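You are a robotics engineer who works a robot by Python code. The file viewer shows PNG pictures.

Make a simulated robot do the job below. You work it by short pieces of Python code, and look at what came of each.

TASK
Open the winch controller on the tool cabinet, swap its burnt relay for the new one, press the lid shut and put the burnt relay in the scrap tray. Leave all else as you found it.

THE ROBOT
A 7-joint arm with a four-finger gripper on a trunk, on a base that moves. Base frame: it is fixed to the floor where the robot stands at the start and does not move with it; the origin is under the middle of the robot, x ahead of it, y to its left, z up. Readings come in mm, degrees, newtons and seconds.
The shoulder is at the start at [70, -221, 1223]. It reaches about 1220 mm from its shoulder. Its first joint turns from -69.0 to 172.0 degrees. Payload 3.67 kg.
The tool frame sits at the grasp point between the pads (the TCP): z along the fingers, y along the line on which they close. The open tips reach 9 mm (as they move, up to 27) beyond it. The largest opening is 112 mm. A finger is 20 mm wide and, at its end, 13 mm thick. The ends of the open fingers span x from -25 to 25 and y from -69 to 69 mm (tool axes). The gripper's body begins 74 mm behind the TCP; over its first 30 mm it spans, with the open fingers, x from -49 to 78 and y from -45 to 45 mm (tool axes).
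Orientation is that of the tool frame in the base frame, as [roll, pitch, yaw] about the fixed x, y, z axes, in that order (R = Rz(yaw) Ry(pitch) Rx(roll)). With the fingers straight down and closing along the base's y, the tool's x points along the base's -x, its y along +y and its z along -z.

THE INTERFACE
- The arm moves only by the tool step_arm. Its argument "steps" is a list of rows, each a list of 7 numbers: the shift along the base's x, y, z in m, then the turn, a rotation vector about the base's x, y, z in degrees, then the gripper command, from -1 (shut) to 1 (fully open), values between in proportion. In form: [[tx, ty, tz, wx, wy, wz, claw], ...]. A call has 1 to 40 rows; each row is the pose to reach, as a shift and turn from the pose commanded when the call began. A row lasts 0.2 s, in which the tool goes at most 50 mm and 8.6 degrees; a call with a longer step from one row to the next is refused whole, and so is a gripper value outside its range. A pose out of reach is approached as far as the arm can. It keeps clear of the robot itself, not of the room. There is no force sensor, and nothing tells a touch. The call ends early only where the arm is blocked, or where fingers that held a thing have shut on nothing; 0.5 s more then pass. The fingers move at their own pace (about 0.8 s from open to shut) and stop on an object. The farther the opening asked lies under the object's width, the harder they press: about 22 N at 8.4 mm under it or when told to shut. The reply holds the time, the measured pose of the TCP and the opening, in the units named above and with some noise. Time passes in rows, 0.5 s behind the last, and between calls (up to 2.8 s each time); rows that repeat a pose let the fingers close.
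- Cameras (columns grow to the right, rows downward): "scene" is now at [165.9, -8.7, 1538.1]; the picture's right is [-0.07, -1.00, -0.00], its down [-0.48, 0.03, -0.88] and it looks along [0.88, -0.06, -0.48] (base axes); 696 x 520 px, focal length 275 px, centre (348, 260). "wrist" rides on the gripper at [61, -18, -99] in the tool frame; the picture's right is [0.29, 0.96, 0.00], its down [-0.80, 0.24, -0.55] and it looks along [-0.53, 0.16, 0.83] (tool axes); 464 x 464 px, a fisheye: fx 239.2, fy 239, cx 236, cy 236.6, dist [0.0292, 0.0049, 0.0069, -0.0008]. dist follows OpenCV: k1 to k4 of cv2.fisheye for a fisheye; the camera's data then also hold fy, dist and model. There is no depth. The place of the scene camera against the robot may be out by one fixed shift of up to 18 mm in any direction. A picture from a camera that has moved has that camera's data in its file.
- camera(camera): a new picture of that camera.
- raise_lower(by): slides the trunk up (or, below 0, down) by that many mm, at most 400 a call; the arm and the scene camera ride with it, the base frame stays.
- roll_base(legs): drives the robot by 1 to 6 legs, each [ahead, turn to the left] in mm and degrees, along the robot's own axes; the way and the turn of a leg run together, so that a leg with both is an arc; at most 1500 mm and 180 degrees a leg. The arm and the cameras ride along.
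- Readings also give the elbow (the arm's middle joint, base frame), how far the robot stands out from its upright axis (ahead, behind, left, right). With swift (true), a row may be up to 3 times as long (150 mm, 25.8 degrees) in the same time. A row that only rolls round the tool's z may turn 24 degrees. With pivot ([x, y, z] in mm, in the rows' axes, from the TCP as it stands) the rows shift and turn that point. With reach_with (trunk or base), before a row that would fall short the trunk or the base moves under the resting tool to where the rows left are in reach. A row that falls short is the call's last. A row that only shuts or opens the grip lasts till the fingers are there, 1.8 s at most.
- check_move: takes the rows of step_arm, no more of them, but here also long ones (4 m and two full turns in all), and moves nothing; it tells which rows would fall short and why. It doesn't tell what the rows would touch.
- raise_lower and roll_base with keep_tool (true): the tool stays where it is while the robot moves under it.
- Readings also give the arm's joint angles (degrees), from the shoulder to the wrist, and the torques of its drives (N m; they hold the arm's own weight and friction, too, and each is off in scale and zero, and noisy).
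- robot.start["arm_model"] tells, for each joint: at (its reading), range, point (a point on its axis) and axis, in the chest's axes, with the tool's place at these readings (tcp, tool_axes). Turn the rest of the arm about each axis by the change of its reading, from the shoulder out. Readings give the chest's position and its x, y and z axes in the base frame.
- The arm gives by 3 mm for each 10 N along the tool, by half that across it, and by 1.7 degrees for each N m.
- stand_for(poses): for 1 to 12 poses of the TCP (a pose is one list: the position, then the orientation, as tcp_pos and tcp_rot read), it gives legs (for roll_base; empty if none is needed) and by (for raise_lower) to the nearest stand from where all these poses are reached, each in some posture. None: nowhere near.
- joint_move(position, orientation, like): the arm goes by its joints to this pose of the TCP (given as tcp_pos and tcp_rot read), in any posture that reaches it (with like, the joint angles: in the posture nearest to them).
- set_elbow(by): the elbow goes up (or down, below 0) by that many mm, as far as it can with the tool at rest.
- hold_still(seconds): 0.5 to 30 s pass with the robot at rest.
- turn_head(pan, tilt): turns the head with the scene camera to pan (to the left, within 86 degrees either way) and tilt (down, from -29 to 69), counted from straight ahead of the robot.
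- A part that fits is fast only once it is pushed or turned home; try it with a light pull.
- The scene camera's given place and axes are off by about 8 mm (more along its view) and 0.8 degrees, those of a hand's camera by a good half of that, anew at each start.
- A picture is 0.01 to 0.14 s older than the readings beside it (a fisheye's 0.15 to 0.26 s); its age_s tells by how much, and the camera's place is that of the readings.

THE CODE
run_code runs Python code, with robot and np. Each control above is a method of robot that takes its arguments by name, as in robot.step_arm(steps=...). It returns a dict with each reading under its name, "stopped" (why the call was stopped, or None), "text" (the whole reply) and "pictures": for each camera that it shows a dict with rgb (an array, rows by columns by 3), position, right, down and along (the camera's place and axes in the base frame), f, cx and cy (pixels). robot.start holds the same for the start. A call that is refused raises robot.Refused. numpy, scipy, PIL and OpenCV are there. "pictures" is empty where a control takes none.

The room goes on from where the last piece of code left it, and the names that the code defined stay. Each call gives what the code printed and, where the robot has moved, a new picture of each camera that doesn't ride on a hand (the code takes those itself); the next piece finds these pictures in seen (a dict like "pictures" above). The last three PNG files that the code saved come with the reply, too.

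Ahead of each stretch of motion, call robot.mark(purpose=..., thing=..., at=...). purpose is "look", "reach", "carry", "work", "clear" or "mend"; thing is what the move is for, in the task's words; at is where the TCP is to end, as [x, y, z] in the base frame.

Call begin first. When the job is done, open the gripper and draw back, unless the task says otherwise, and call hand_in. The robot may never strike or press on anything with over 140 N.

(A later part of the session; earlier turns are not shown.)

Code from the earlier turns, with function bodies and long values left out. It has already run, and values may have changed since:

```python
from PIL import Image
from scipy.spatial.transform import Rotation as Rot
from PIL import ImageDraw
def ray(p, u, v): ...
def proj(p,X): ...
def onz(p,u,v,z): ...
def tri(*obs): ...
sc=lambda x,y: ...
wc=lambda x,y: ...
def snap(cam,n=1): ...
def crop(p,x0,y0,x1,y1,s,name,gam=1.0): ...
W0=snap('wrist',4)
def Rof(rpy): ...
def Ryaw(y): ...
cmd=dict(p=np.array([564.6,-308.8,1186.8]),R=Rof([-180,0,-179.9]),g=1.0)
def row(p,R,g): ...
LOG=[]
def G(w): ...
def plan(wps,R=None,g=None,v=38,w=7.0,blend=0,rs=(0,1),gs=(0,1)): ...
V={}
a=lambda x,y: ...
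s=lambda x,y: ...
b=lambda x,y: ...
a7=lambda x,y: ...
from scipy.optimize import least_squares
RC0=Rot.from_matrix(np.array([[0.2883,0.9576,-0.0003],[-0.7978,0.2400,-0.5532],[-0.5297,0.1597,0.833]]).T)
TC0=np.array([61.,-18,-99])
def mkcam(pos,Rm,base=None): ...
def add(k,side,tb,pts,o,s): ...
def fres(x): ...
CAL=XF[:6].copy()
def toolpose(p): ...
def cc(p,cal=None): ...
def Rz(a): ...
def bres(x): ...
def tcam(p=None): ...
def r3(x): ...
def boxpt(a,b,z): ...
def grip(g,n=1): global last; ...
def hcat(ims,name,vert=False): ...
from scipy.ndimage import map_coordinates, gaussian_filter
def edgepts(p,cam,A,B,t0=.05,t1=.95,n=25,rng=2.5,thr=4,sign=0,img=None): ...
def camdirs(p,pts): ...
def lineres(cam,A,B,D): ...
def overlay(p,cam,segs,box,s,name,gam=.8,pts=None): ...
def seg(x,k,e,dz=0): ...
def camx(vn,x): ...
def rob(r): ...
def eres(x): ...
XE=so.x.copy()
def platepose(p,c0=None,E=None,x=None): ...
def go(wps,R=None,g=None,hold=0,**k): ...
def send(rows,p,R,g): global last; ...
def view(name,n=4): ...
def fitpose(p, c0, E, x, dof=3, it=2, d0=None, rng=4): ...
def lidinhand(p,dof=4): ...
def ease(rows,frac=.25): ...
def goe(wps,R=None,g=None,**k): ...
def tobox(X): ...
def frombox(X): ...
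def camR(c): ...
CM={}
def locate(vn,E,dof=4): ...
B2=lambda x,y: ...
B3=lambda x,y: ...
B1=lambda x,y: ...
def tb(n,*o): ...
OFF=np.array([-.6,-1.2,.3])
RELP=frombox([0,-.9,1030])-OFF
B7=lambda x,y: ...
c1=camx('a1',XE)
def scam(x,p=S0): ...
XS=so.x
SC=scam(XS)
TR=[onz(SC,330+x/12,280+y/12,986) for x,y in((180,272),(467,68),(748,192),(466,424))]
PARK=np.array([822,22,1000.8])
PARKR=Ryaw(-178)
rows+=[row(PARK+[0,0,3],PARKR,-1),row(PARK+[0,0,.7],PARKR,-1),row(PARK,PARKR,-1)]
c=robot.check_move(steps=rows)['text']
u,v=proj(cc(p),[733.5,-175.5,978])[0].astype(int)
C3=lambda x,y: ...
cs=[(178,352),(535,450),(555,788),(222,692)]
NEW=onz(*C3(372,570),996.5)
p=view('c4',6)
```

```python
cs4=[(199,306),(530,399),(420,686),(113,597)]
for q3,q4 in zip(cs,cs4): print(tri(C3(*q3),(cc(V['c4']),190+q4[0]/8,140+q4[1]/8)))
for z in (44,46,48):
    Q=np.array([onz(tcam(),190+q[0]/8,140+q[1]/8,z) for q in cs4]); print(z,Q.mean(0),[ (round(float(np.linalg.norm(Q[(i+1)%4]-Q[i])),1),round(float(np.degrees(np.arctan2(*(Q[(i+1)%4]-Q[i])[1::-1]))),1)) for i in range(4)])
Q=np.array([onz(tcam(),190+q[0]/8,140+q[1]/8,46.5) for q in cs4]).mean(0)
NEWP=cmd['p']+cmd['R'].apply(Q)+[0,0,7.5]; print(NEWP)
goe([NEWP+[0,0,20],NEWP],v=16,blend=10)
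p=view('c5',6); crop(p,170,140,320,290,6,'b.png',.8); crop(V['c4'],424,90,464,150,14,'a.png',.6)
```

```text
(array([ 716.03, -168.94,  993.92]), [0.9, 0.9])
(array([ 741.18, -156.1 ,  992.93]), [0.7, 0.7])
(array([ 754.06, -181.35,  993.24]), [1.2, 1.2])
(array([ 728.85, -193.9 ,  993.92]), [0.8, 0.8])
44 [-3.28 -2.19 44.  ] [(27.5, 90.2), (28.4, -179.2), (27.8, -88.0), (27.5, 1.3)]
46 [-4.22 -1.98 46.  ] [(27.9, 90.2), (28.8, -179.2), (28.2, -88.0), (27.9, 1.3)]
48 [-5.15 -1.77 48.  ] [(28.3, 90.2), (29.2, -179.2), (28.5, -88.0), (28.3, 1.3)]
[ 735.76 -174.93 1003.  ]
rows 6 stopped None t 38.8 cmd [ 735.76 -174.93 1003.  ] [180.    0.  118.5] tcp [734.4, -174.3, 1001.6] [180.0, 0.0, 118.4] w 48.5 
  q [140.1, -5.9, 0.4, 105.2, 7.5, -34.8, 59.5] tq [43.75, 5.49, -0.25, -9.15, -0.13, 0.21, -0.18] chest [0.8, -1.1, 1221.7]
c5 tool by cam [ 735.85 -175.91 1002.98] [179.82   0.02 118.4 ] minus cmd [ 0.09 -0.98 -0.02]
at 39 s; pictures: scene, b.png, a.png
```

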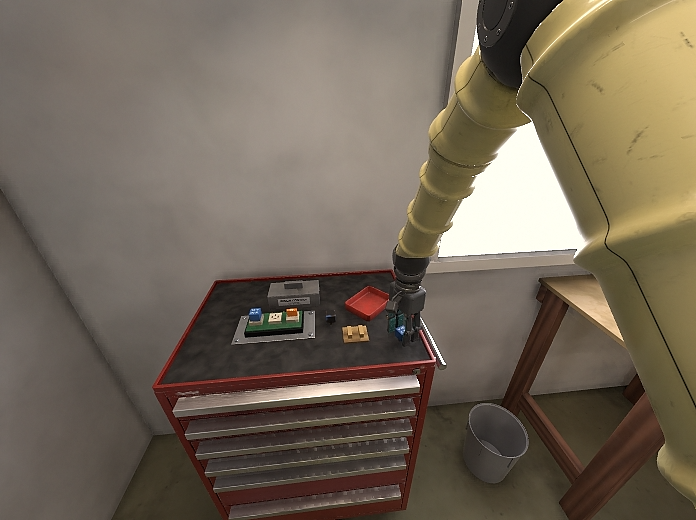

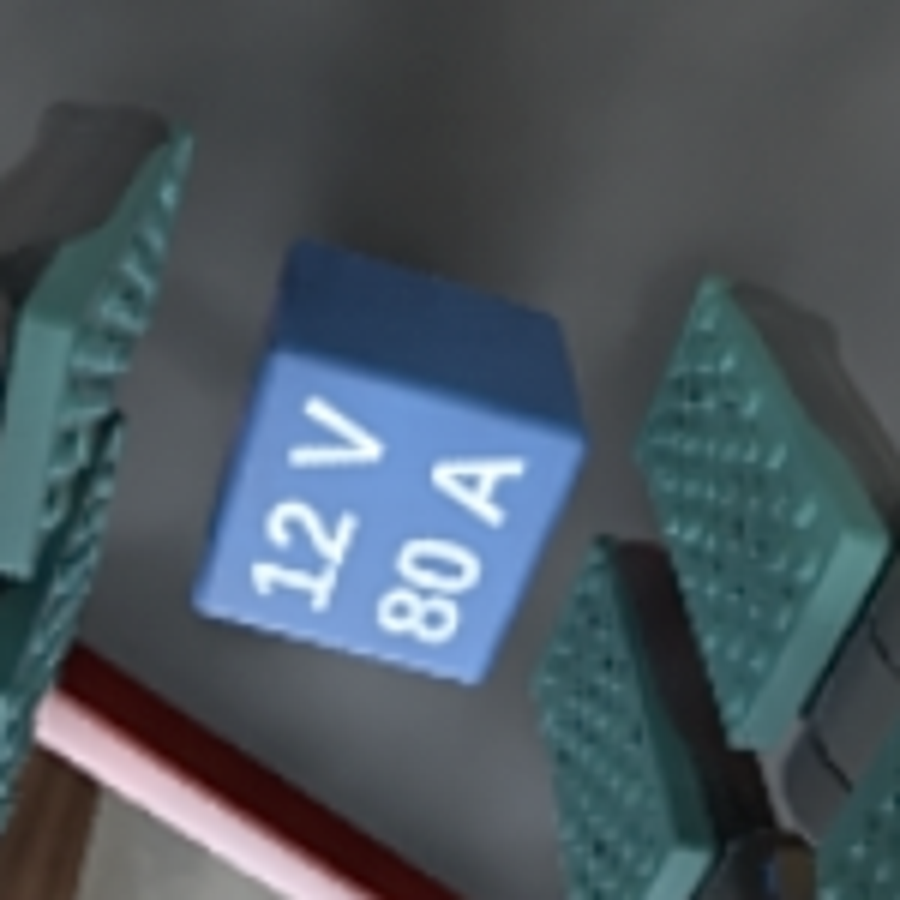

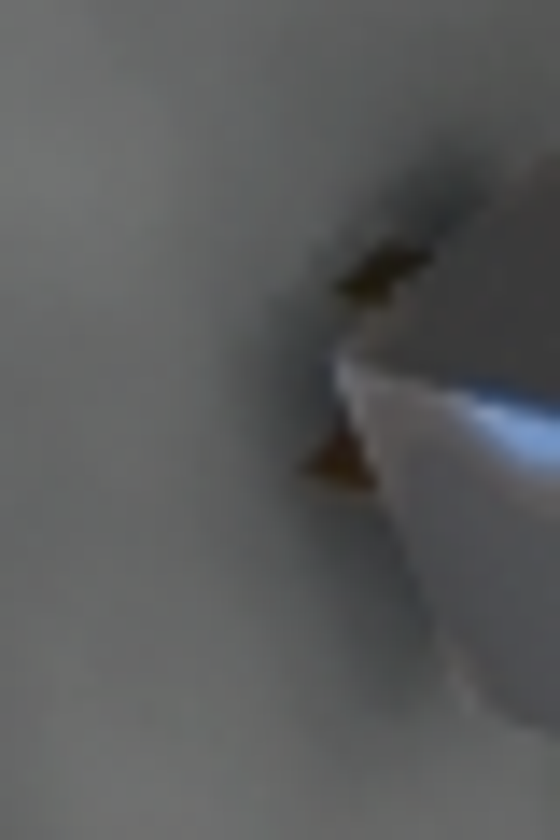

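```python
cs5=[(268,343),(590,441),(483,692),(188,611)]
for z in (7,9,11):
    Q=np.array([onz(tcam(),170+q[0]/6,140+q[1]/6,z) for q in cs5]); print(z,Q.mean(0),[ (round(float(np.linalg.norm(Q[(i+1)%4]-Q[i])),1),round(float(np.degrees(np.arctan2(*(Q[(i+1)%4]-Q[i])[1::-1]))),1)) for i in range(4)])
grip(-1,2)
p=view('c6',4)
if 26<last['width']<30:
    robot.mark(purpose='carry',thing='new relay',at=[814,184,1033])
    rows,p_,R_,g_=plan([NEWP+[0,0,95],[RELP[0],RELP[1],1102],[RELP[0],RELP[1],1064]],Ryaw(-87.9),v=30,w=8.4,blend=45,rs=(.05,.93))
    rows=ease(rows,.12)
    c=robot.check_move(steps=rows)['text']; print(c)
    if 'every row is in reach' in c:
        send(rows,p_,R_,g_)
        p=view('d1',8); crop(p,0,0,464,464,2,'a.png',.8)
        EP2=[('p','R',.05,.95),('p','F',.02,.4),('p','B',.02,.45)]
        locate('d1',EP2)
        hcat([crop(V[n],175,125,295,290,6,'b.png',.7) for n in('c6','d1')],'b.png')
```

```text
7 [0.5  0.17 7.  ] [(28.1, 91.9), (27.9, -179.7), (28.6, -87.9), (27.8, 1.3)]
9 [-0.69  0.49  9.  ] [(28.7, 91.9), (28.5, -179.7), (29.1, -87.9), (28.3, 1.3)]
11 [-1.88  0.81 11.  ] [(29.2, 91.9), (29.0, -179.7), (29.7, -87.9), (28.9, 1.3)]
grip None t 39.5 [734.0, -173.6, 1002.8] [180.0, 0.0, 118.4] w 28.5 tq [43.81, 4.78, 0.12, -8.96, -0.09, 0.13, -0.15]
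c6 tool by cam [ 735.21 -174.46 1002.19] [179.89   0.05 118.34] minus cmd [-0.55  0.47 -0.81]
every row is in reach
rows 24 stopped None t 44.7 cmd [ 814.55  184.1  1064.  ] [180.    0.  -87.9] tcp [813.2, 185.6, 1064.7] [-179.9, 0.3, -88.0] w 27.8 
  q [124.0, -7.3, 41.4, 72.6, -34.1, -61.5, -43.1] tq [51.55, 12.21, 11.31, -10.79, -0.08, 0.22, -0.12] chest [0.6, -1.1, 1221.8]
d1 tool by cam [ 814.78  185.23 1064.17] [-179.93    0.27  -88.11] minus cmd [0.24 1.13 0.17]
d1 fit [ 1.29  1.46 -1.    0.    0.   -0.13] 0.02 tool [ 813.49  183.77 1065.17] [-179.93    0.27  -87.98] minus cmd [-1.05 -0.33  1.17] box [  -0.42   -0.01 1065.17]
at 45 s; pictures: scene, a.png, b.png
```

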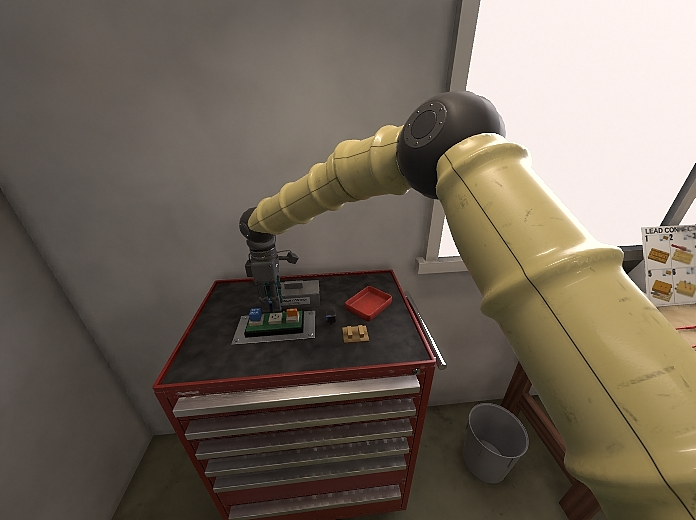

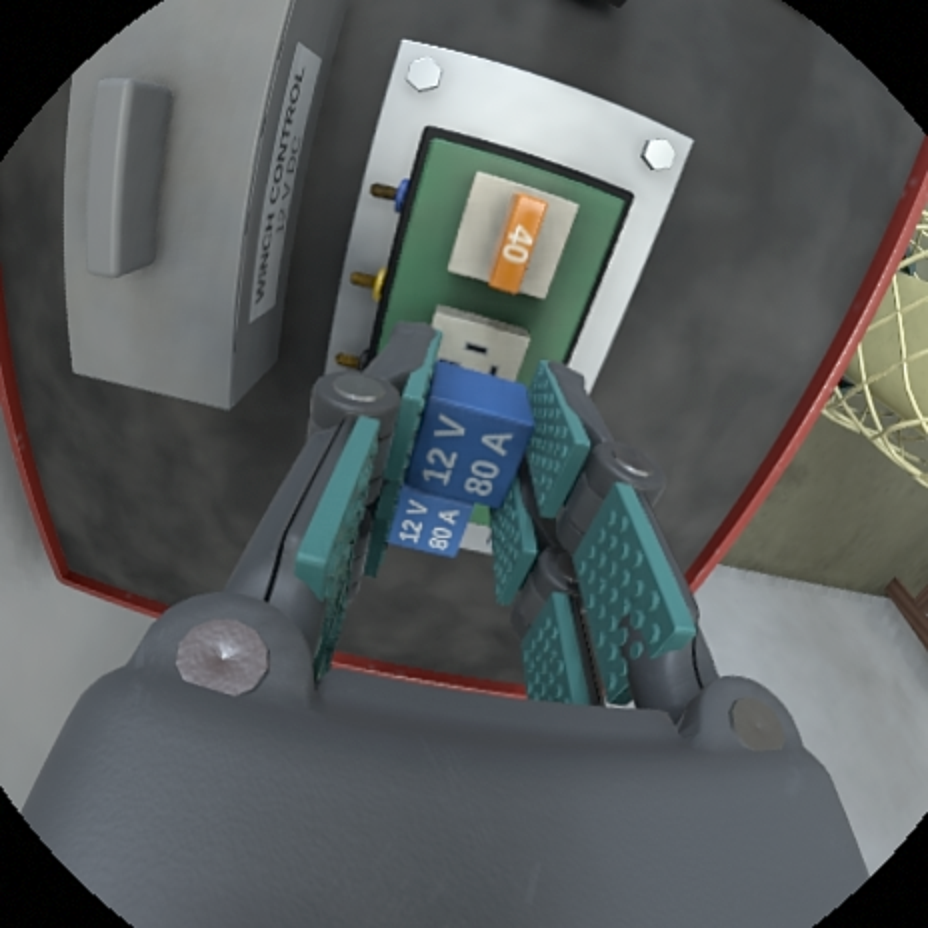

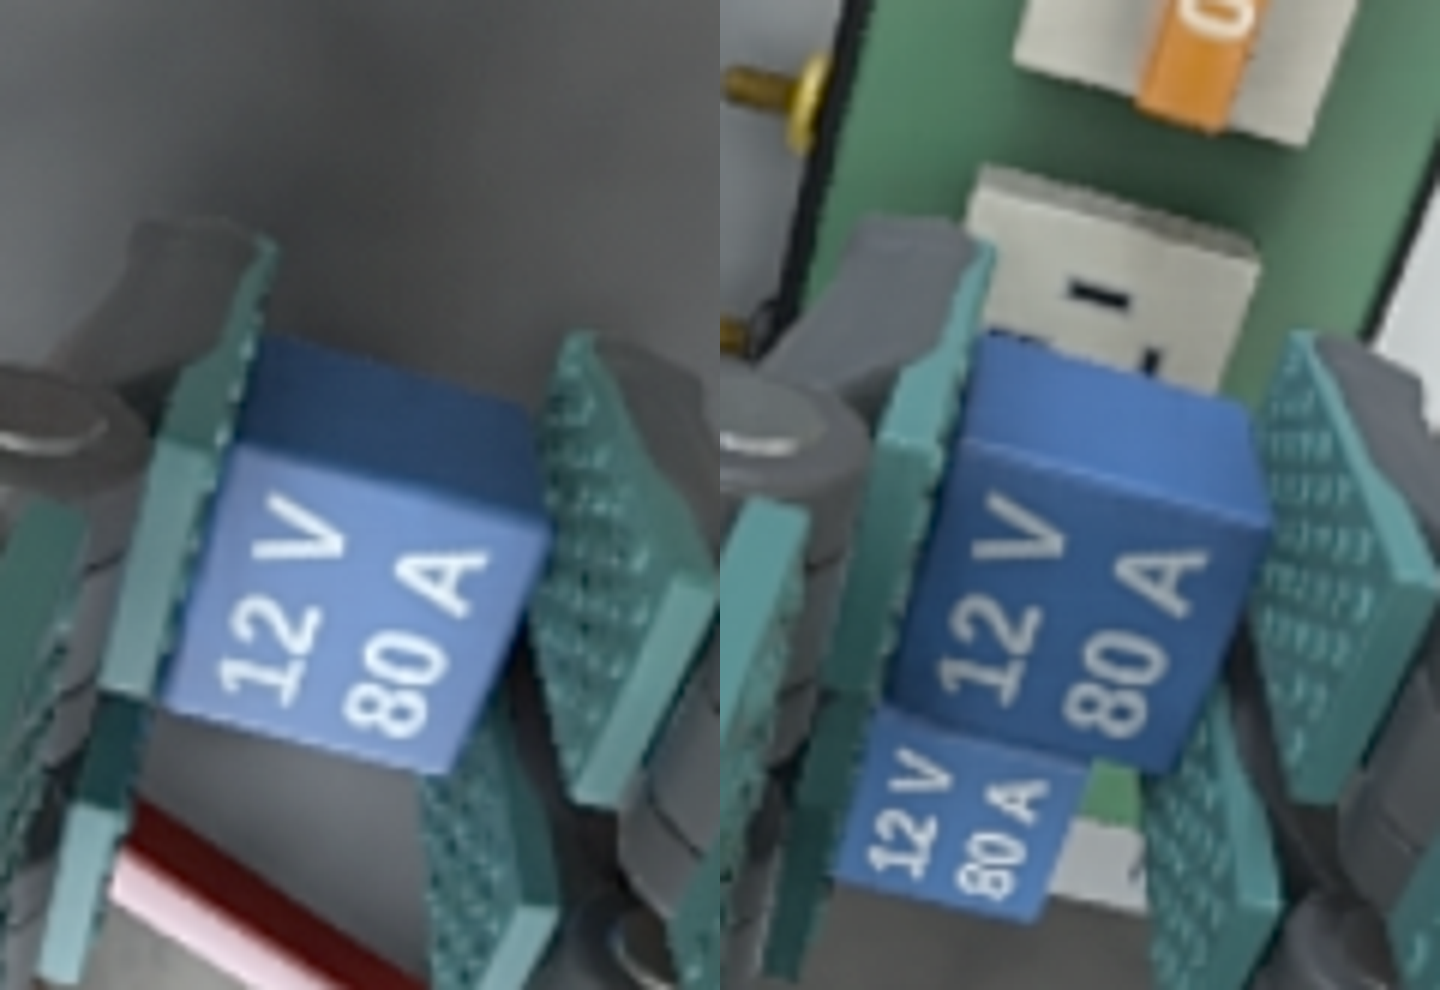

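```python
def gray(p): return p['rgb'].astype(float)@[.3,.59,.11]
def samp(p,cam,X,img=None):
    q=proj(cam,X); return map_coordinates(gray(p) if img is None else img,[q[:,1]-.5,q[:,0]-.5],order=3)
gg=np.arange(-11,11.01,.25); GA,GB=np.meshgrid(gg,gg); GRID=np.c_[GA.ravel(),GB.ravel(),0*GA.ravel()]
def nrm(a,s=2.5):
    a=a.reshape(GA.shape); a=gaussian_filter(a,s)-gaussian_filter(a,16); return ((a-a.mean())/a.std()).ravel()
def good(vn,z,y0=52): return nrm(samp(V[vn],CM[vn],frombox(GRID+[0,y0,z])))
for a_,b_ in (('b3','b4'),('b3','b5'),('d1','b5'),('b6','b5'),('b3','b6')):
    zs=np.arange(1020,1031,.1); e=[np.mean((good(a_,z,52-(z-1025))-good(b_,z,52-(z-1025)))**2) for z in zs]; print(a_,b_,zs[np.argmin(e)],min(e))
locate('c1',[('p','R',.05,.5),('p','F',.02,.4)])
def sock(vn,z,y0): return samp(V[vn],CM[vn],frombox(GRID*[.6,.28,1]+[0,y0,z]))
for a_,b_ in (('b7','d1'),('b7','c1'),('d1','c1')):
    zs=np.arange(994,1005,.1); e=[np.mean((nrm(sock(a_,z,-9.8),6)-nrm(sock(b_,z,-9.8),6))**2) for z in zs]; print('sock',a_,b_,zs[np.argmin(e)],min(e))
def rect(vn,z,x0,x1,y0,y1,s=12):
    A,B=np.meshgrid(np.arange(x1,x0,-1/s),np.arange(y0,y1,1/s)); q=proj(CM[vn],frombox(np.c_[A.ravel(),B.ravel(),np.full(A.size,z)]))
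    return np.clip(np.stack([map_coordinates(V[vn]['rgb'][...,k].astype(float),[q[:,1]-.5,q[:,0]-.5],order=3).reshape(A.shape) for k in range(3)],2),0,255).astype(np.uint8)
hcat([rect(n,999,-22,22,-75,22,8) for n in('b7','d1','b6','c1')],'a.png')
```

```text
b3 b4 1026.9000000000015 0.058928866511052405
b3 b5 1027.0000000000016 0.06411564870011914
d1 b5 1025.300000000001 0.03528180780803246
b6 b5 1025.7000000000012 0.05094870840629047
b3 b6 1028.0000000000018 0.06367196326946788
c1 fit [  0.13 -60.32 129.57  -0.     0.     0.18] 0.08 tool [821.17  82.65 870.23] [-179.95    0.01 -178.07] minus cmd [  -0.83   60.65 -130.57] box [   3.54 -101.34  870.23]
sock b7 d1 998.0000000000009 0.019819305831409145
code35:7: RuntimeWarning: invalid value encountered in divide
  a=a.reshape(GA.shape); a=gaussian_filter(a,s)-gaussian_filter(a,16); return ((a-a.mean())/a.std()).ravel()
sock b7 c1 994.0 nan
sock d1 c1 994.0 nan
at 45 s; pictures: a.png
```

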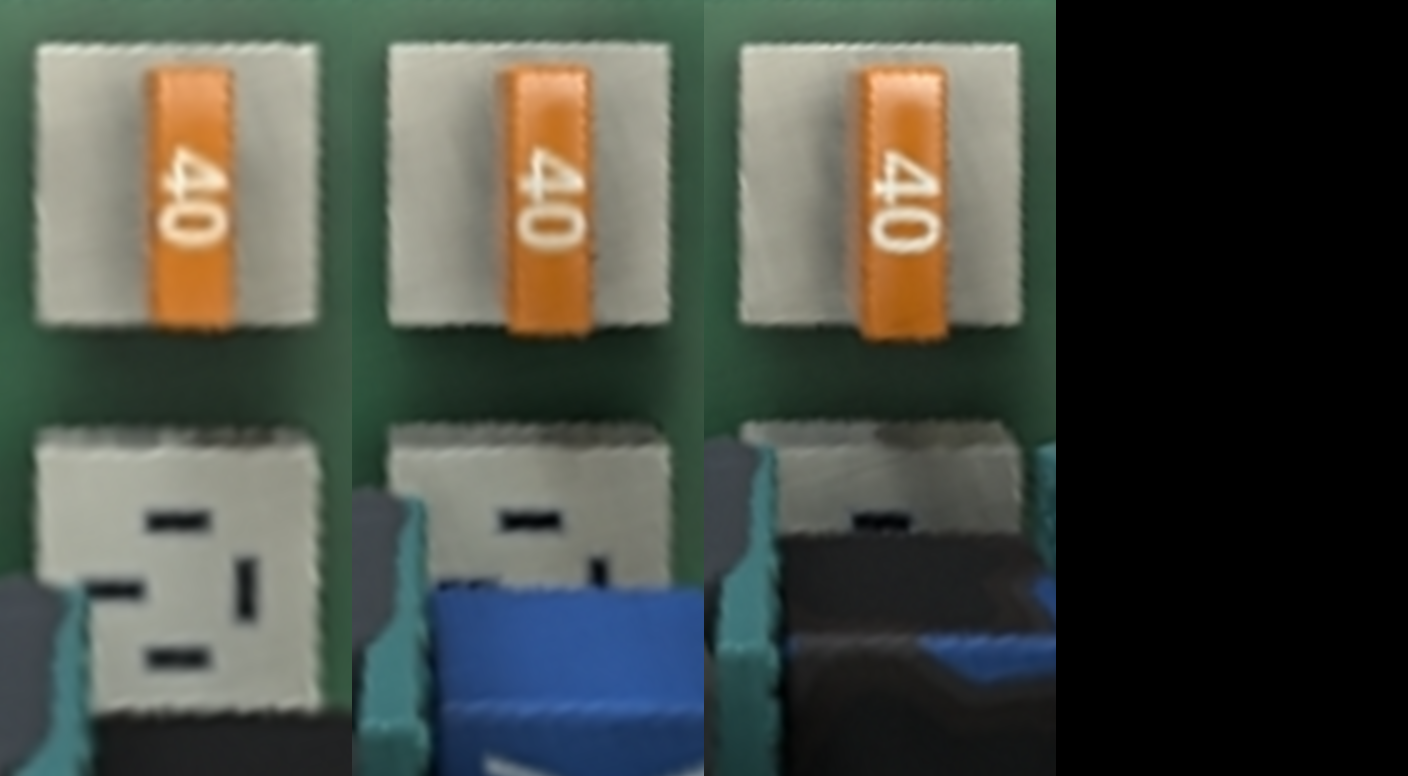

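```python
FE={'boltB':([48,-103,967.5],8,'b1 b2 b3 b4 b5 b6 b7 d1 c3'),'boltF':([-48,-103,967.5],8,'b1 b2 b3 b4 b5 b6 b7 d1 c1 c3'),
'pcB':([60.1,-115.2,963.4],6,'b3 b4 b5 b6 b7 d1 c3'),'pcF':([-60.1,-115.2,963.4],6,'b1 b2 b3 b4 b5 b6 b7 d1 c1 c3'),
'pcbB':([35.3,-77.7,985],4,'b1 b2 b3 b4 b5 b6 b7 d1 c3'),'pcbF':([-35.3,-77.7,985],4,'b3 b4 b5 b6 b7 d1 c1'),
'fuse':([0,-51,1021],7,'b1 b2 b3 b4 b5 b6 b7 d1 c1'),
'fsBL':([17.5,-34.6,998.5],4,'b3 b4 b5 b6 b7 d1'),'fsFL':([-17.5,-34.6,998.5],4,'b3 b4 b5 b6 b7 d1'),
'fsBR':([17.5,-69.6,998.5],4,'b3 b4 b5 b6 b7 d1'),'fsFR':([-17.5,-69.6,998.5],4,'b3 b4 b5 b6 b7 d1'),
'slotR':([0,-9.8,998.5],4.5,'b7 d1 c1'),'slotL':([0,7.4,998.5],4.5,'b7 c1'),'slotF':([-8.7,-1.3,998.5],4.5,'b7 c1'),
'txt':([0,51,1026],10,'b3 b4 b5 b6 d1'),'pcFL':([-60.1,115.2,963.4],5,'b3 b4')}
def cmdcam(vn,d=np.zeros(6),cal=None):
    cal=CAL if cal is None else cal; p=V[vn]; Rt=Rot.from_rotvec(d[3:],degrees=True)*toolpose(p)[1]; t=p['cp']+OFF+d[:3]
    c=mkcam(t+Rt.apply(TC0+cal[:3]),Rt*Rot.from_rotvec(cal[3:6],degrees=True)*RC0,p); c['t']=t; c['Rt']=Rt; return c
CM['c1']=cmdcam('c1')
GI={}
def track(ref,vn,X,h,name=''):
    hx=3.6 if name=='fuse' else h
    a,b=np.meshgrid(np.arange(-hx,hx+.01,.3),np.arange(-h,h+.01,.3)); Gd=np.c_[a.ravel(),b.ravel(),0*a.ravel()]+X
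    def S(n,d):
        if n not in GI: GI[n]=gaussian_filter((gray(V[n])/255)**1.5,.6)
        q=proj(CM[n],frombox(Gd+[d[0],d[1],0])); s=map_coordinates(GI[n],[q[:,1]-.5,q[:,0]-.5],order=1); return (s-s.mean())/(s.std()+1e-9)
    T=S(ref,[0,0]); best=min(((np.mean((S(vn,[i,j])-T)**2),i,j) for i in np.arange(-3,3.1,1) for j in np.arange(-3,3.1,1)))
    so=least_squares(lambda d:S(vn,d-10)-T,np.array(best[1:])+10,diff_step=1e-2); d=so.x-10
    return proj(CM[vn],frombox(np.array(X)+[d[0],d[1],0]))[0],1-np.mean(so.fun**2)/2,d
def collect():
    OBS=[]
    for n,(X,h,vs) in FE.items():
        vs=vs.split(); ref='d1' if 'd1' in vs else vs[0]
        for vn in vs:
            q,c,d=track(ref,vn,np.array(X,float),h,n)
            if c>.8: OBS.append((n,vn,q))
            else: print('drop',n,vn,round(c,2),d)
    return OBS
def BA(OBS):
    VS=sorted({o[1] for o in OBS}); FN=list(FE); X0=np.array([FE[n][0] for n in FN],float)
    def un(x): return x[:3],x[3:3+6*len(VS)].reshape(-1,6),x[3+6*len(VS):].reshape(-1,3)
    def f(x):
        dc,dv,dX=un(x); C={vn:cmdcam(vn,dv[i],CAL+np.r_[0,0,0,dc]) for i,vn in enumerate(VS)}; XX=frombox(X0+dX)
        r=np.concatenate([(proj(C[vn],XX[FN.index(n)])[0]-q) for n,vn,q in OBS])
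        return np.r_[rob(r/.12),dc/.15,(dv/[.5,.5,.6,.08,.08,.08]).ravel(),dX.ravel()/10]
    so=least_squares(f,np.zeros(3+6*len(VS)+3*len(FN))); dc,dv,dX=un(so.x)
    print('dc',dc,'med',np.median(np.abs(so.fun[:2*len(OBS)]))*.12)
    for i,vn in enumerate(VS): CM[vn]=cmdcam(vn,dv[i],CAL+np.r_[0,0,0,dc]); print(vn,dv[i],tobox(CM[vn]['t']))
    for i,n in enumerate(FN): print(n,X0[i]+dX[i]); FE[n]=(list(X0[i]+dX[i]),)+FE[n][1:]
    return dc
OBS=collect(); DC=BA(OBS)
```

```text
drop boltB b1 0.7 [-0.68  0.6 ]
drop boltB b2 0.7 [-0.7  0.5]
drop boltB c3 0.5 [0.87 1.22]
drop boltF c1 0.34 [-0.9  -0.84]
drop boltF c3 0.53 [0.12 1.05]
drop pcbB b1 0.66 [ 3.86 -2.25]
drop pcbB b2 0.67 [ 3.47 -2.13]
drop pcbB c3 0.43 [-1.54 -2.63]
dc [-0.08 -0.05  0.14] med 0.0320952167075467
b1 [-0.08  0.34 -0.39  0.03 -0.01 -0.05] [ 123.68  -49.22 1041.71]
b2 [ 0.27 -0.36 -0.97  0.01 -0.05  0.01] [ 124.01  -49.94 1041.13]
b3 [ 0.53 -0.14 -0.15 -0.   -0.06  0.03] [  -0.03   -1.14 1085.15]
b4 [ 0.5  -0.65 -0.09  0.03  0.01 -0.  ] [   0.48   -1.57 1029.91]
b5 [-0.18  0.31 -0.83  0.01  0.01 -0.  ] [  -0.17   -0.58 1029.17]
b6 [-0.45  0.16  0.31  0.01 -0.04 -0.02] [  -0.45   -0.73 1046.31]
b7 [-0.93 -0.23  0.17 -0.02  0.05  0.03] [  -0.93   -1.09 1105.17]
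c1 [ 0.62  0.22  1.36  0.06  0.07 -0.09] [   2.13 -162.97 1002.46]
c3 [-0.03 -0.47  0.55  0.   -0.01 -0.  ] [  -5.36 -240.43 1048.85]
d1 [-0.23  0.82  0.07 -0.04  0.02  0.06] [  -0.2    -0.07 1064.37]
boltB [  47.58 -102.89  967.7 ]
boltF [ -48.14 -102.59  967.39]
pcB [  59.68 -115.24  962.84]
pcF [ -60.27 -114.88  963.1 ]
pcbB [ 34.92 -77.56 986.15]
pcbF [-36.61 -77.66 981.01]
fuse [   0.14  -50.94 1021.3 ]
fsBL [ 17.51 -34.77 998.36]
fsFL [-17.27 -34.65 999.02]
fsBR [ 17.35 -69.58 995.49]
fsFR [-17.72 -69.5  997.22]
slotR [  0.25 -10.18 999.15]
slotL [  0.18   6.88 999.21]
slotF [ -8.44  -1.74 999.19]
txt [   0.34   51.01 1025.35]
pcFL [-60.17 116.43 962.36]
at 45 s; pictures: none, as the robot has not moved
```

```python
CAL[3:6]+=DC
TX=np.array(FE['txt'][0])
def lin(p): return gaussian_filter((gray(p)/255)**1.5,.3)
TPL=np.mean([nrm(samp(V[n],CM[n],frombox(GRID+TX),lin(V[n]))) for n in('b4','b5','b6')],0)
R_rel=Ryaw(-90).inv()   # relay (box-like axes) -> tool
def relfit(vn,x0=(0,0,7.5),tilt=.3):
    im=lin(V[vn]); c=tcam(V[vn])
    f=lambda x:np.r_[(nrm(samp(V[vn],c,(R_rel*Rot.from_rotvec(x[3:]-10,degrees=True)).apply(GRID)+x[:3]-10,im),3)-TPL)*.3,(x[3:5]-10)/tilt]
    best=min(((np.sum(f(np.r_[np.array(x0)+[i,j,0],0,0,0]+10)**2),i,j) for i in(-2,-1,0,1,2) for j in (-1,0,1)))
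    so=least_squares(f,np.r_[np.array(x0)+[best[1],best[2],0],0,0,0]+10,diff_step=2e-3); return so.x-10,np.mean(so.fun**2)/.09
for n in('c5','c6','d1'): print(n,relfit(n),relfit(n,tilt=5))
print('c4',relfit('c4',(-4,-2,46)))
def rectrel(vn,x,z=0,s=16,h=20):
    A,B=np.meshgrid(np.arange(h,-h,-1/s),np.arange(-h,h,1/s)); q=proj(tcam(V[vn]),(R_rel*Rot.from_rotvec(x[3:],degrees=True)).apply(np.c_[A.ravel(),B.ravel(),np.full(A.size,z)])+x[:3])
    return np.clip(np.stack([map_coordinates(V[vn]['rgb'][...,k].astype(float),[q[:,1]-.5,q[:,0]-.5],order=3).reshape(A.shape) for k in range(3)],2),0,255).astype(np.uint8)
x5=relfit('c5')[0]; xd=relfit('d1')[0]
top=np.concatenate([rectrel('c5',x5,0,12),rectrel('c5',x5,-26,12),rectrel('d1',xd,-26,12)],1)
bot=np.concatenate([rect('b4',1025.35,-19.8,20.2,-21.65,18.35,12)[:480,:480],rect('b4',999.3,-19.8,20.2,-21.65,18.35,12)[:480,:480],rect('b4',1025.35,TX[0]-20,TX[0]+20,TX[1]-20,TX[1]+20,12)[:480,:480]],1)
im=Image.fromarray((255*(np.concatenate([top,bot])/255)**.7).astype(np.uint8)); d=ImageDraw.Draw(im)
for i in range(3):
    for j in range(2): d.rectangle([480*i+72,480*j+72,480*i+408,480*j+408],outline=(255,255,0))
im.save('a.png')
```

```text
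c5 (array([ 2.89, -0.2 ,  5.65, -0.01,  0.01, -1.51]), np.float64(0.03559057710482173)) (array([ 2.94, -0.22,  5.57, -0.15,  0.15, -1.44]), np.float64(0.03556483636090612))
c6 (array([ 2.23, -0.51,  5.89,  0.05,  0.02, -0.5 ]), np.float64(0.03903406438688917)) (array([ 1.97, -0.45,  6.35,  0.76,  0.32, -0.46]), np.float64(0.038345917374130276))
d1 (array([ 2.35, -0.54,  5.75,  0.05,  0.04, -0.52]), np.float64(0.0314223239031888)) (array([ 2.06, -0.47,  6.26,  0.78,  0.7 , -0.36]), np.float64(0.030338519121294424))
c4 (array([-2.3 , -2.19, 44.97, -0.02,  0.02, -1.5 ]), np.float64(0.04820126423676014))
at 45 s; pictures: a.png
```

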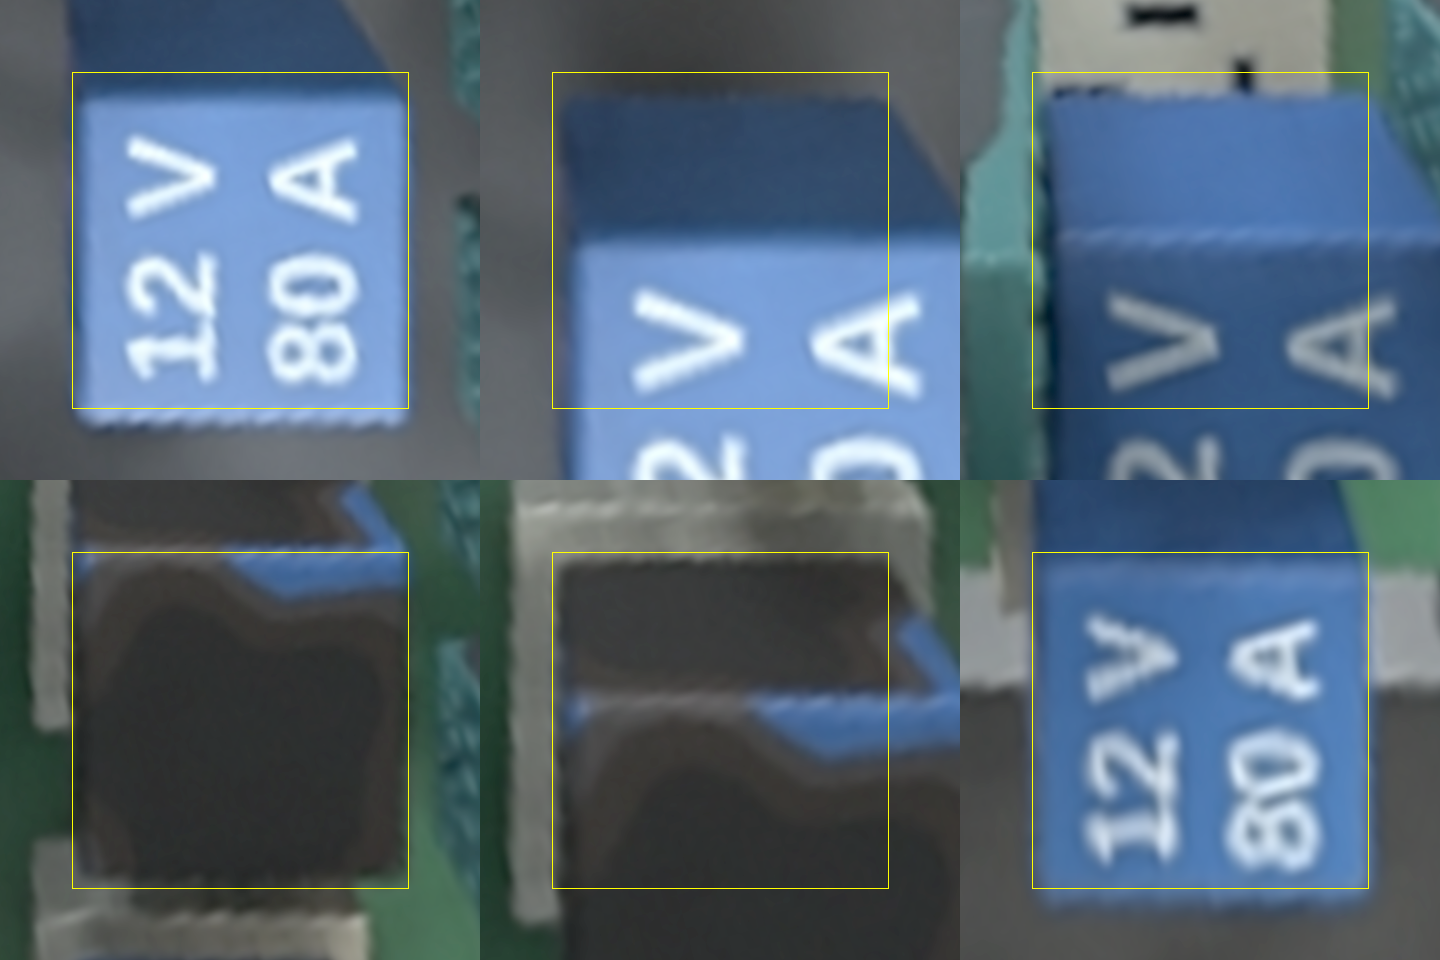

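```python
def loc2(vn,names=('boltB','boltF','pcB','pcF','pcbB','pcbF','fuse','fsBL','fsFL','fsBR','fsFR','txt'),ref='b6',d0=None):
    CM[vn]=cmdcam(vn) if d0 is None else cmdcam(vn,np.r_[d0,0,0,0])
    for it in range(2):
        O=[]
        for n in names:
            q,c,d=track(ref,vn,np.array(FE[n][0]),FE[n][1],n)
            if c>.85: O.append((frombox(FE[n][0]),q))
        f=lambda d:np.r_[rob(np.concatenate([proj(cmdcam(vn,d),X)[0]-q for X,q in O])/.1),d[3:]/.08]
        so=least_squares(f,np.zeros(6)); CM[vn]=c=cmdcam(vn,so.x)
    print(vn,len(O),'d',so.x,'med',round(np.median(np.abs(so.fun))*.1,3),'tool in box',tobox(c['t']),(Rz(-XE[2])*c['Rt']).as_euler('xyz',degrees=True)); return c
def relstate(vn,**k):
    c=loc2(vn,**k); x,e=relfit(vn,(2,0,6)); Rr=R_rel*Rot.from_rotvec(x[3:],degrees=True)
    P=[tobox(c['t']+c['Rt'].apply(x[:3]+Rr.apply([-.3,1.9,z]))) for z in(0,-37.5)]
    print('in hand',x,round(e,3),'top',P[0],'pins',P[1],'rot',(Rz(-XE[2])*c['Rt']*Rr).as_euler('xyz',degrees=True)); return P
P=relstate('d1'); SOCK=np.array([.2,-1.65])
dd=Rz(XE[2]).apply(np.r_[SOCK-P[1][:2],1002-P[1][2]]); print(dd)
goe([cmd['p']+dd],Ryaw(-87.4),v=8)
p=view('d2',8); P=relstate('d2'); crop(p,175,125,295,290,6,'b.png',.7)
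```

```text
d1 12 d [-0.24  0.88  0.04 -0.07  0.03  0.07] med 0.053 tool in box [  -0.2    -0.02 1064.34] [-179.97    0.2   -90.15]
in hand [ 2.35 -0.54  5.75  0.05  0.04 -0.52] 0.031 top [   0.05   -0.44 1058.59] pins [   0.04   -0.28 1021.09] rot [ 0.24  0.02 -0.67]
[  0.21  -1.36 -19.09]
rows 6 stopped None t 46.0 cmd [ 814.75  182.73 1044.91] [180.    0.  -87.4] tcp [814.3, 183.0, 1044.4] [-180.0, 0.3, -87.5] w 27.8 
  q [122.6, -7.1, 41.3, 73.1, -35.4, -60.4, -42.9] tq [51.44, 11.8, 11.69, -10.65, -0.14, 0.22, -0.16] chest [0.7, -1.0, 1221.7]
d2 tool by cam [ 813.44  181.99 1044.38] [-179.98    0.36  -87.58] minus cmd [-1.31 -0.74 -0.53]
d2 12 d [-0.11  0.19  0.18 -0.1  -0.01  0.  ] med 0.034 tool in box [   0.06   -2.08 1045.39] [-179.97    0.26  -89.68]
in hand [ 2.36 -0.53  5.73  0.05  0.05 -0.5 ] 0.032 top [   0.31   -2.5  1039.66] pins [   0.3    -2.3  1002.16] rot [ 0.31  0.02 -0.19]
at 46 s; pictures: scene, b.png
```

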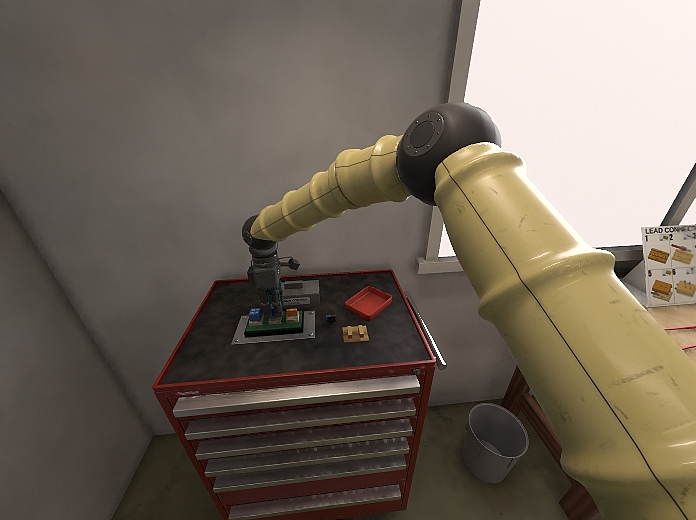

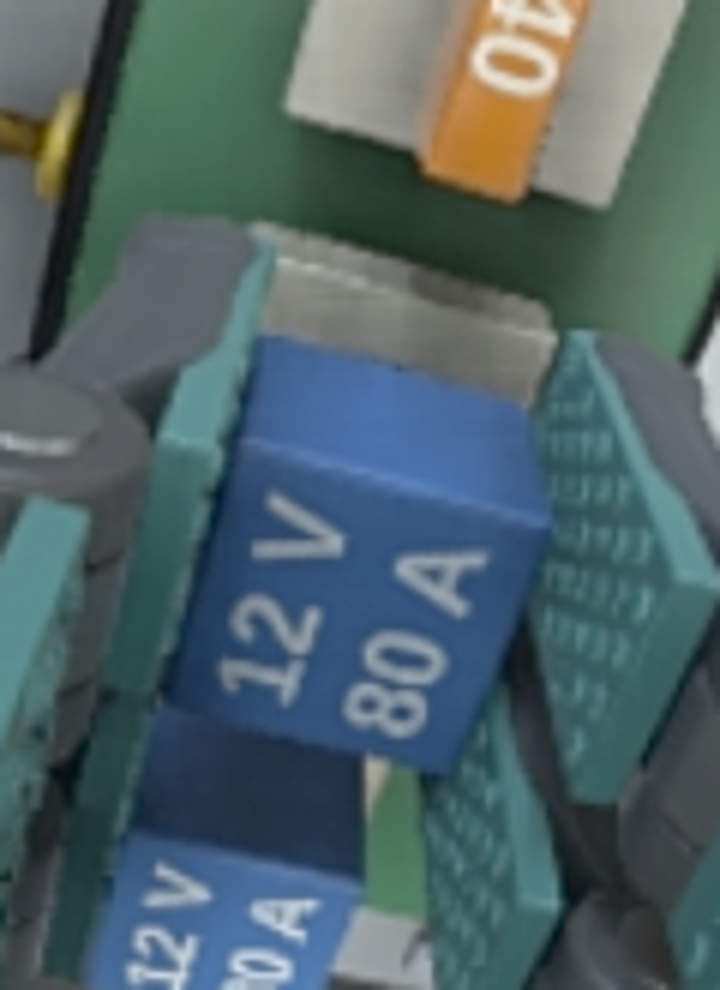

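```python
robot.mark(purpose='work',thing='new relay',at=[815,183,1030])
INS=cmd['p']+[-.05,.55,0]; INSR=cmd['R']
def steps(pts,g=None):
    g=cmd['g'] if g is None else g
    return send([row(q,cmd['R'],g) for q in pts],pts[-1],cmd['R'],g)
steps([INS+[0,0,-z] for z in (1,2.5,4,5.5,7,8)])
p=view('d3',8); P=relstate('d3'); crop(p,175,125,295,290,6,'b.png',.7)
```

```text
rows 6 stopped None t 47.4 cmd [ 814.7   183.28 1036.91] [180.    0.  -87.4] tcp [814.2, 185.0, 1038.4] [-180.0, 0.4, -87.5] w 27.8 
  q [122.2, -7.3, 41.2, 73.0, -35.4, -59.8, -42.9] tq [49.3, 12.59, 8.59, -9.26, -0.57, -0.5, -0.18] chest [0.5, -0.6, 1221.7]
d3 tool by cam [ 813.66  184.79 1038.2 ] [-179.98    0.47  -87.61] minus cmd [-1.04  1.5   1.29]
d3 12 d [-0.27  0.91  1.59 -0.1  -0.02  0.  ] med 0.038 tool in box [  -0.11   -0.8  1038.8 ] [-179.96    0.37  -89.71]
in hand [ 2.36 -0.53  5.72  0.05  0.05 -0.5 ] 0.033 top [   0.15   -1.22 1033.08] pins [  0.14  -0.95 995.58] rot [ 0.42  0.01 -0.21]
at 47 s; pictures: scene, b.png
```

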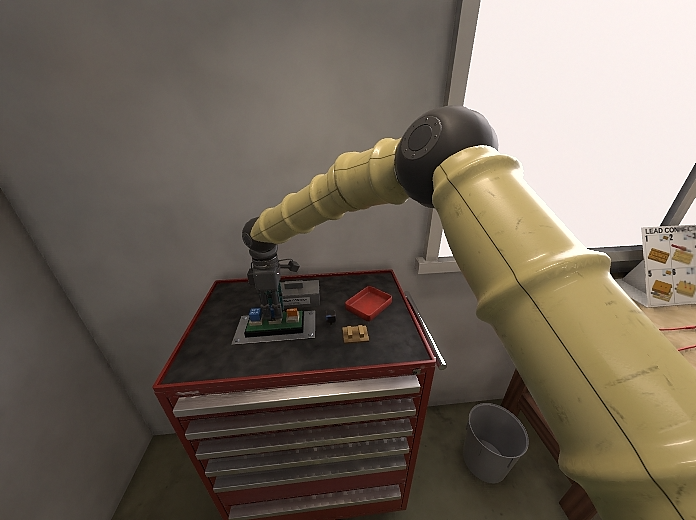

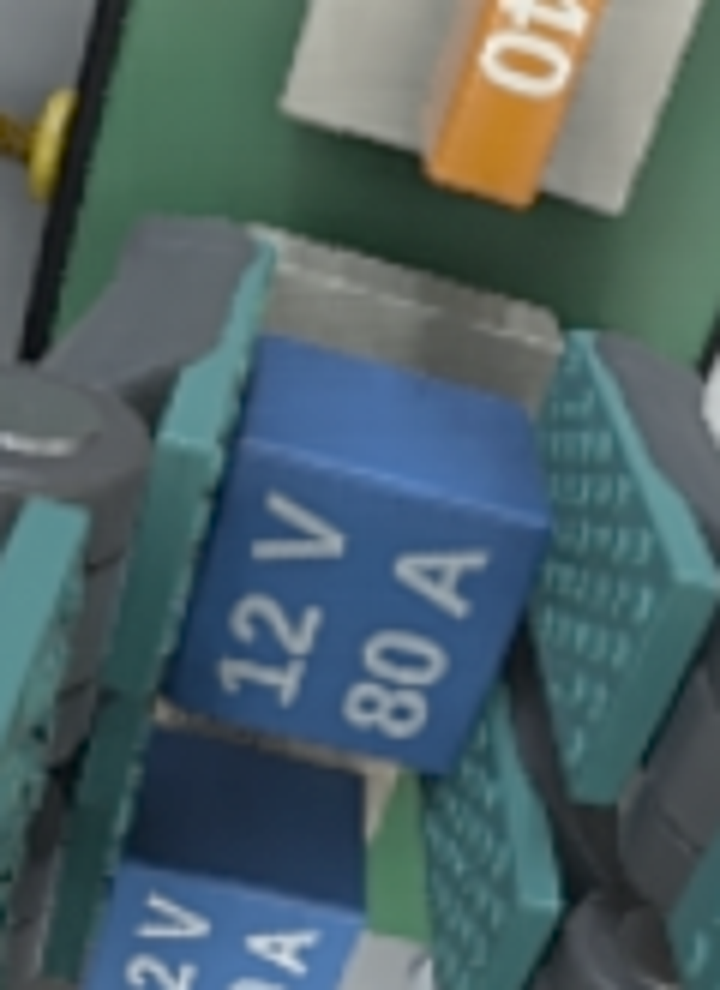

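```python
AM=robot.start['arm_model']
def jac(q,ext=0):
    P=np.array(AM['point'],float);A=np.array(AM['axis'],float);T=np.array(AM['tcp'],float)+[0,0,-ext]
    for i in range(7):
        Rr=Rot.from_rotvec(A[i]*(q[i]-AM['at'][i]),degrees=True)
        for j in range(i+1,7): P[j]=Rr.apply(P[j]-P[i])+P[i]; A[j]=Rr.apply(A[j])
        T=Rr.apply(T-P[i])+P[i]
    return np.array([np.cross(A[i],T-P[i])/1000 for i in range(7)])
def force(r,r0,ext=40):
    J=jac(r['joint angles'],ext); dt=np.array(r['joint torques'])-r0['joint torques']; w=1/np.array([.8,.6,.5,.5,.1,.1,.1])
    return -np.linalg.lstsq(J*w[:,None],dt*w,rcond=None)[0]
FREE=LOG[-2][3]; print(force(LOG[-1][3],FREE))
```

```text
[0.24 3.42 3.22]
at 47 s; pictures: none, as the robot has not moved
```

```python
INS=cmd['p']+[0,.8,0]
steps([INS+[0,0,-z] for z in (.5,2,4,6,8,9.5,10.5,11)])
print(force(last,FREE))
p=view('d4',8); P=relstate('d4',d0=[0,0,2]); crop(p,175,125,295,290,6,'b.png',.7)
```

```text
rows 8 stopped None t 49.3 cmd [ 814.7   184.08 1025.91] [180.    0.  -87.4] tcp [814.1, 184.6, 1031.0] [179.9, 0.0, -87.6] w 27.8 
  q [121.7, -7.7, 40.7, 72.8, -35.5, -59.6, -42.8] tq [43.39, 9.42, 7.93, -7.23, -0.32, 0.24, -0.15] chest [-0.0, -0.9, 1221.6]
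[-0.78  0.54 11.46]
d4 tool by cam [ 813.54  185.69 1029.47] [-179.96    0.08  -87.54] minus cmd [-1.16  1.61  3.56]
d4 12 d [-0.38  0.37  5.57 -0.02 -0.11 -0.08] med 0.046 tool in box [  -0.21   -0.53 1031.78] [-179.85    0.05  -89.72]
in hand [ 2.36 -0.53  5.73  0.05  0.05 -0.47] 0.032 top [   0.05   -0.98 1026.05] pins [  0.12  -0.92 988.55] rot [ 0.1  -0.1  -0.19]
at 49 s; pictures: scene, b.png
```

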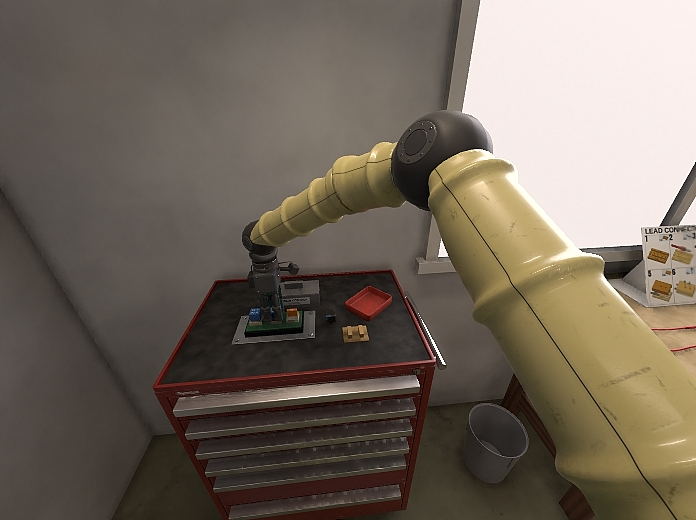

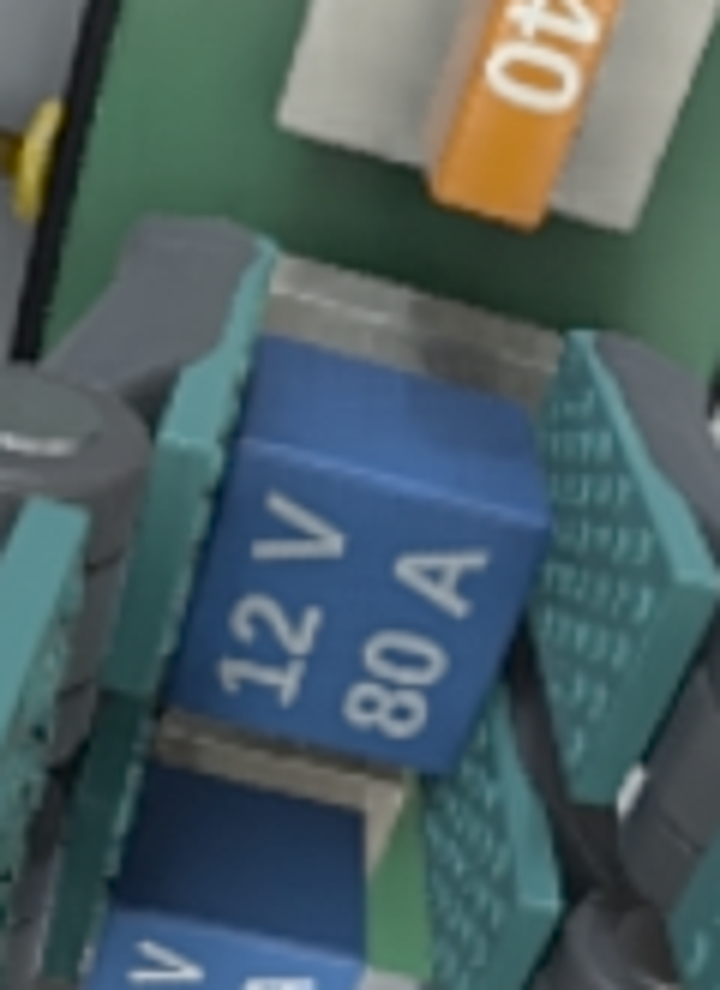

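```python
INS=cmd['p'].copy()
steps([INS+[0,0,-z] for z in (1.5,3,4.5,5.5,6)])
print(force(last,FREE))
p=view('d5',8); P=relstate('d5',d0=[0,0,9]); 
hcat([crop(V[n],175,125,295,320,4,'b.png',.7) for n in('b5','d4','d5')],'b.png')
```

```text
rows 5 stopped None t 50.4 cmd [ 814.7   184.08 1019.91] [180.    0.  -87.4] tcp [813.9, 184.5, 1030.5] [-179.7, 0.1, -87.6] w 27.8 
  q [121.7, -7.8, 40.6, 72.8, -35.6, -59.2, -42.7] tq [34.93, 6.91, 5.15, -3.66, -0.2, 0.14, -0.23] chest [-1.7, -0.7, 1222.3]
[-0.46  0.54 22.25]
d5 tool by cam [ 813.5   185.31 1029.58] [-179.68    0.17  -87.61] minus cmd [-1.2   1.22  9.67]
d5 12 d [-0.52  0.32  9.86 -0.05 -0.06 -0.02] med 0.034 tool in box [  -0.35   -0.58 1030.07] [-179.62    0.12  -89.74]
in hand [ 2.35 -0.51  5.72  0.05  0.04 -0.45] 0.032 top [  -0.09   -1.01 1024.35] pins [  0.13  -0.9  986.85] rot [ 0.17 -0.34 -0.19]
at 50 s; pictures: scene, b.png
```

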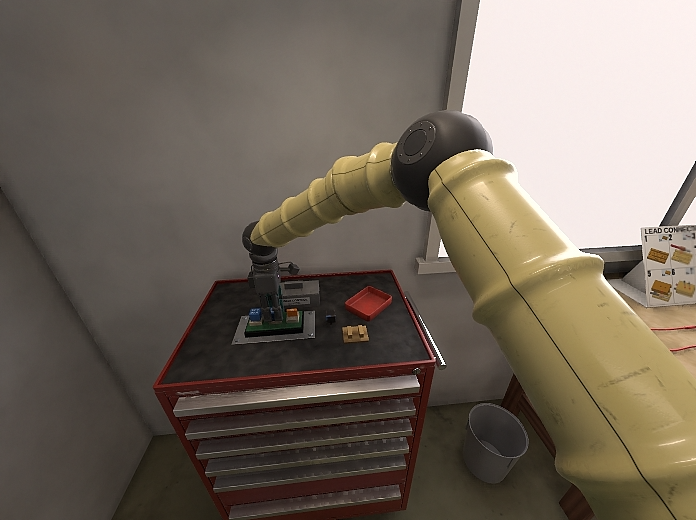

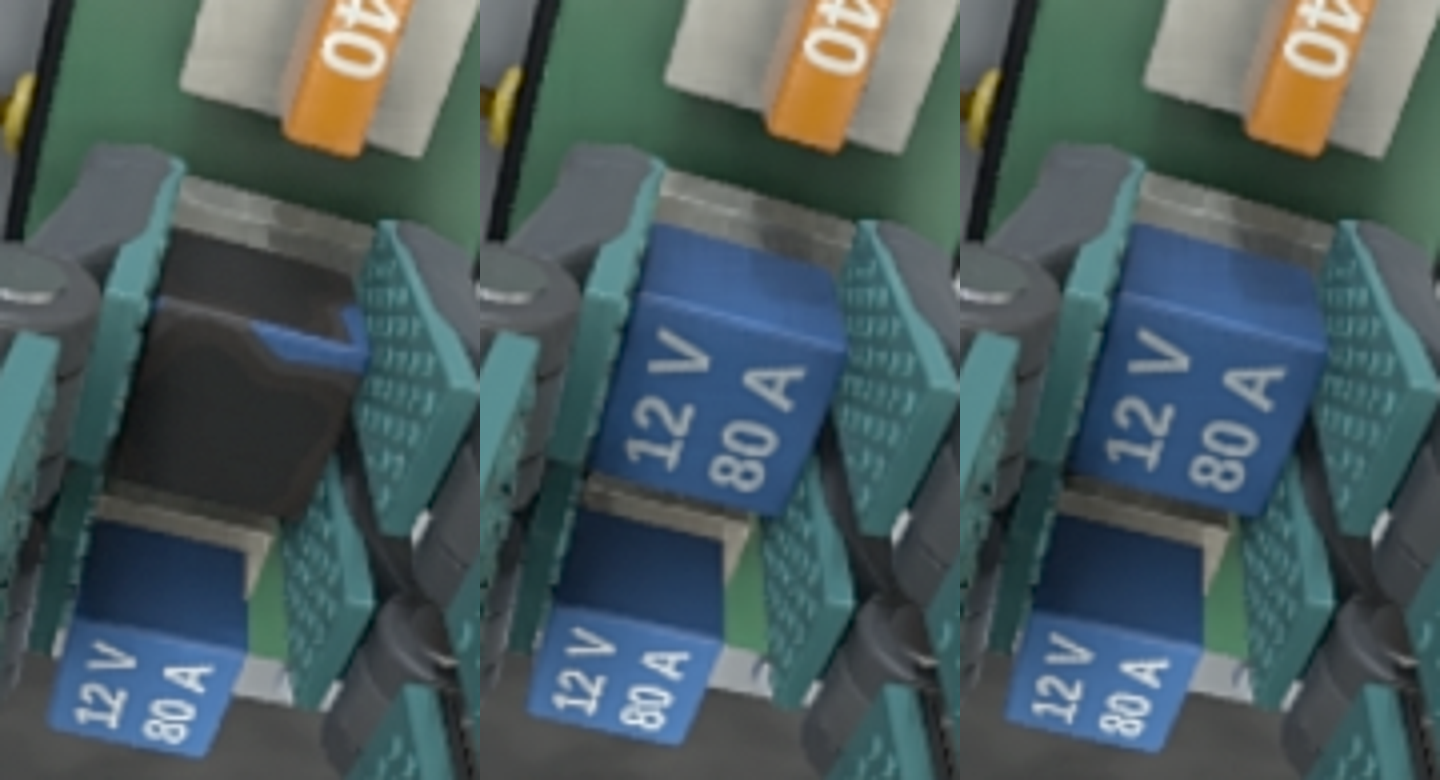

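```python
steps([[INS[0],INS[1],z] for z in (1024,1028,1030.5,1032,1032.4)])
print(force(last,FREE))
p=view('d6',8); P=relstate('d6',d0=[0,0,-2]); 
```

```text
rows 5 stopped None t 51.5 cmd [ 814.7   184.08 1032.4 ] [180.    0.  -87.4] tcp [814.1, 184.5, 1030.5] [-179.9, 0.1, -87.5] w 27.8 
  q [121.9, -7.7, 40.6, 73.0, -35.4, -59.4, -42.8] tq [54.13, 12.99, 12.15, -12.51, -0.21, 0.03, -0.22] chest [0.2, 0.4, 1222.8]
[ 0.1   0.79 -4.21]
d6 tool by cam [ 813.09  184.71 1029.71] [-179.92    0.13  -87.6 ] minus cmd [-1.62  0.63 -2.69]
d6 12 d [-0.41  0.34 -2.59 -0.04 -0.09 -0.02] med 0.034 tool in box [  -0.24   -0.56 1030.11] [-179.83    0.09  -89.72]
in hand [ 2.35 -0.5   5.71  0.05  0.04 -0.42] 0.032 top [  -0.01   -1.   1024.4 ] pins [  0.08  -0.91 986.9 ] rot [ 0.14 -0.13 -0.14]
at 52 s; pictures: scene
```

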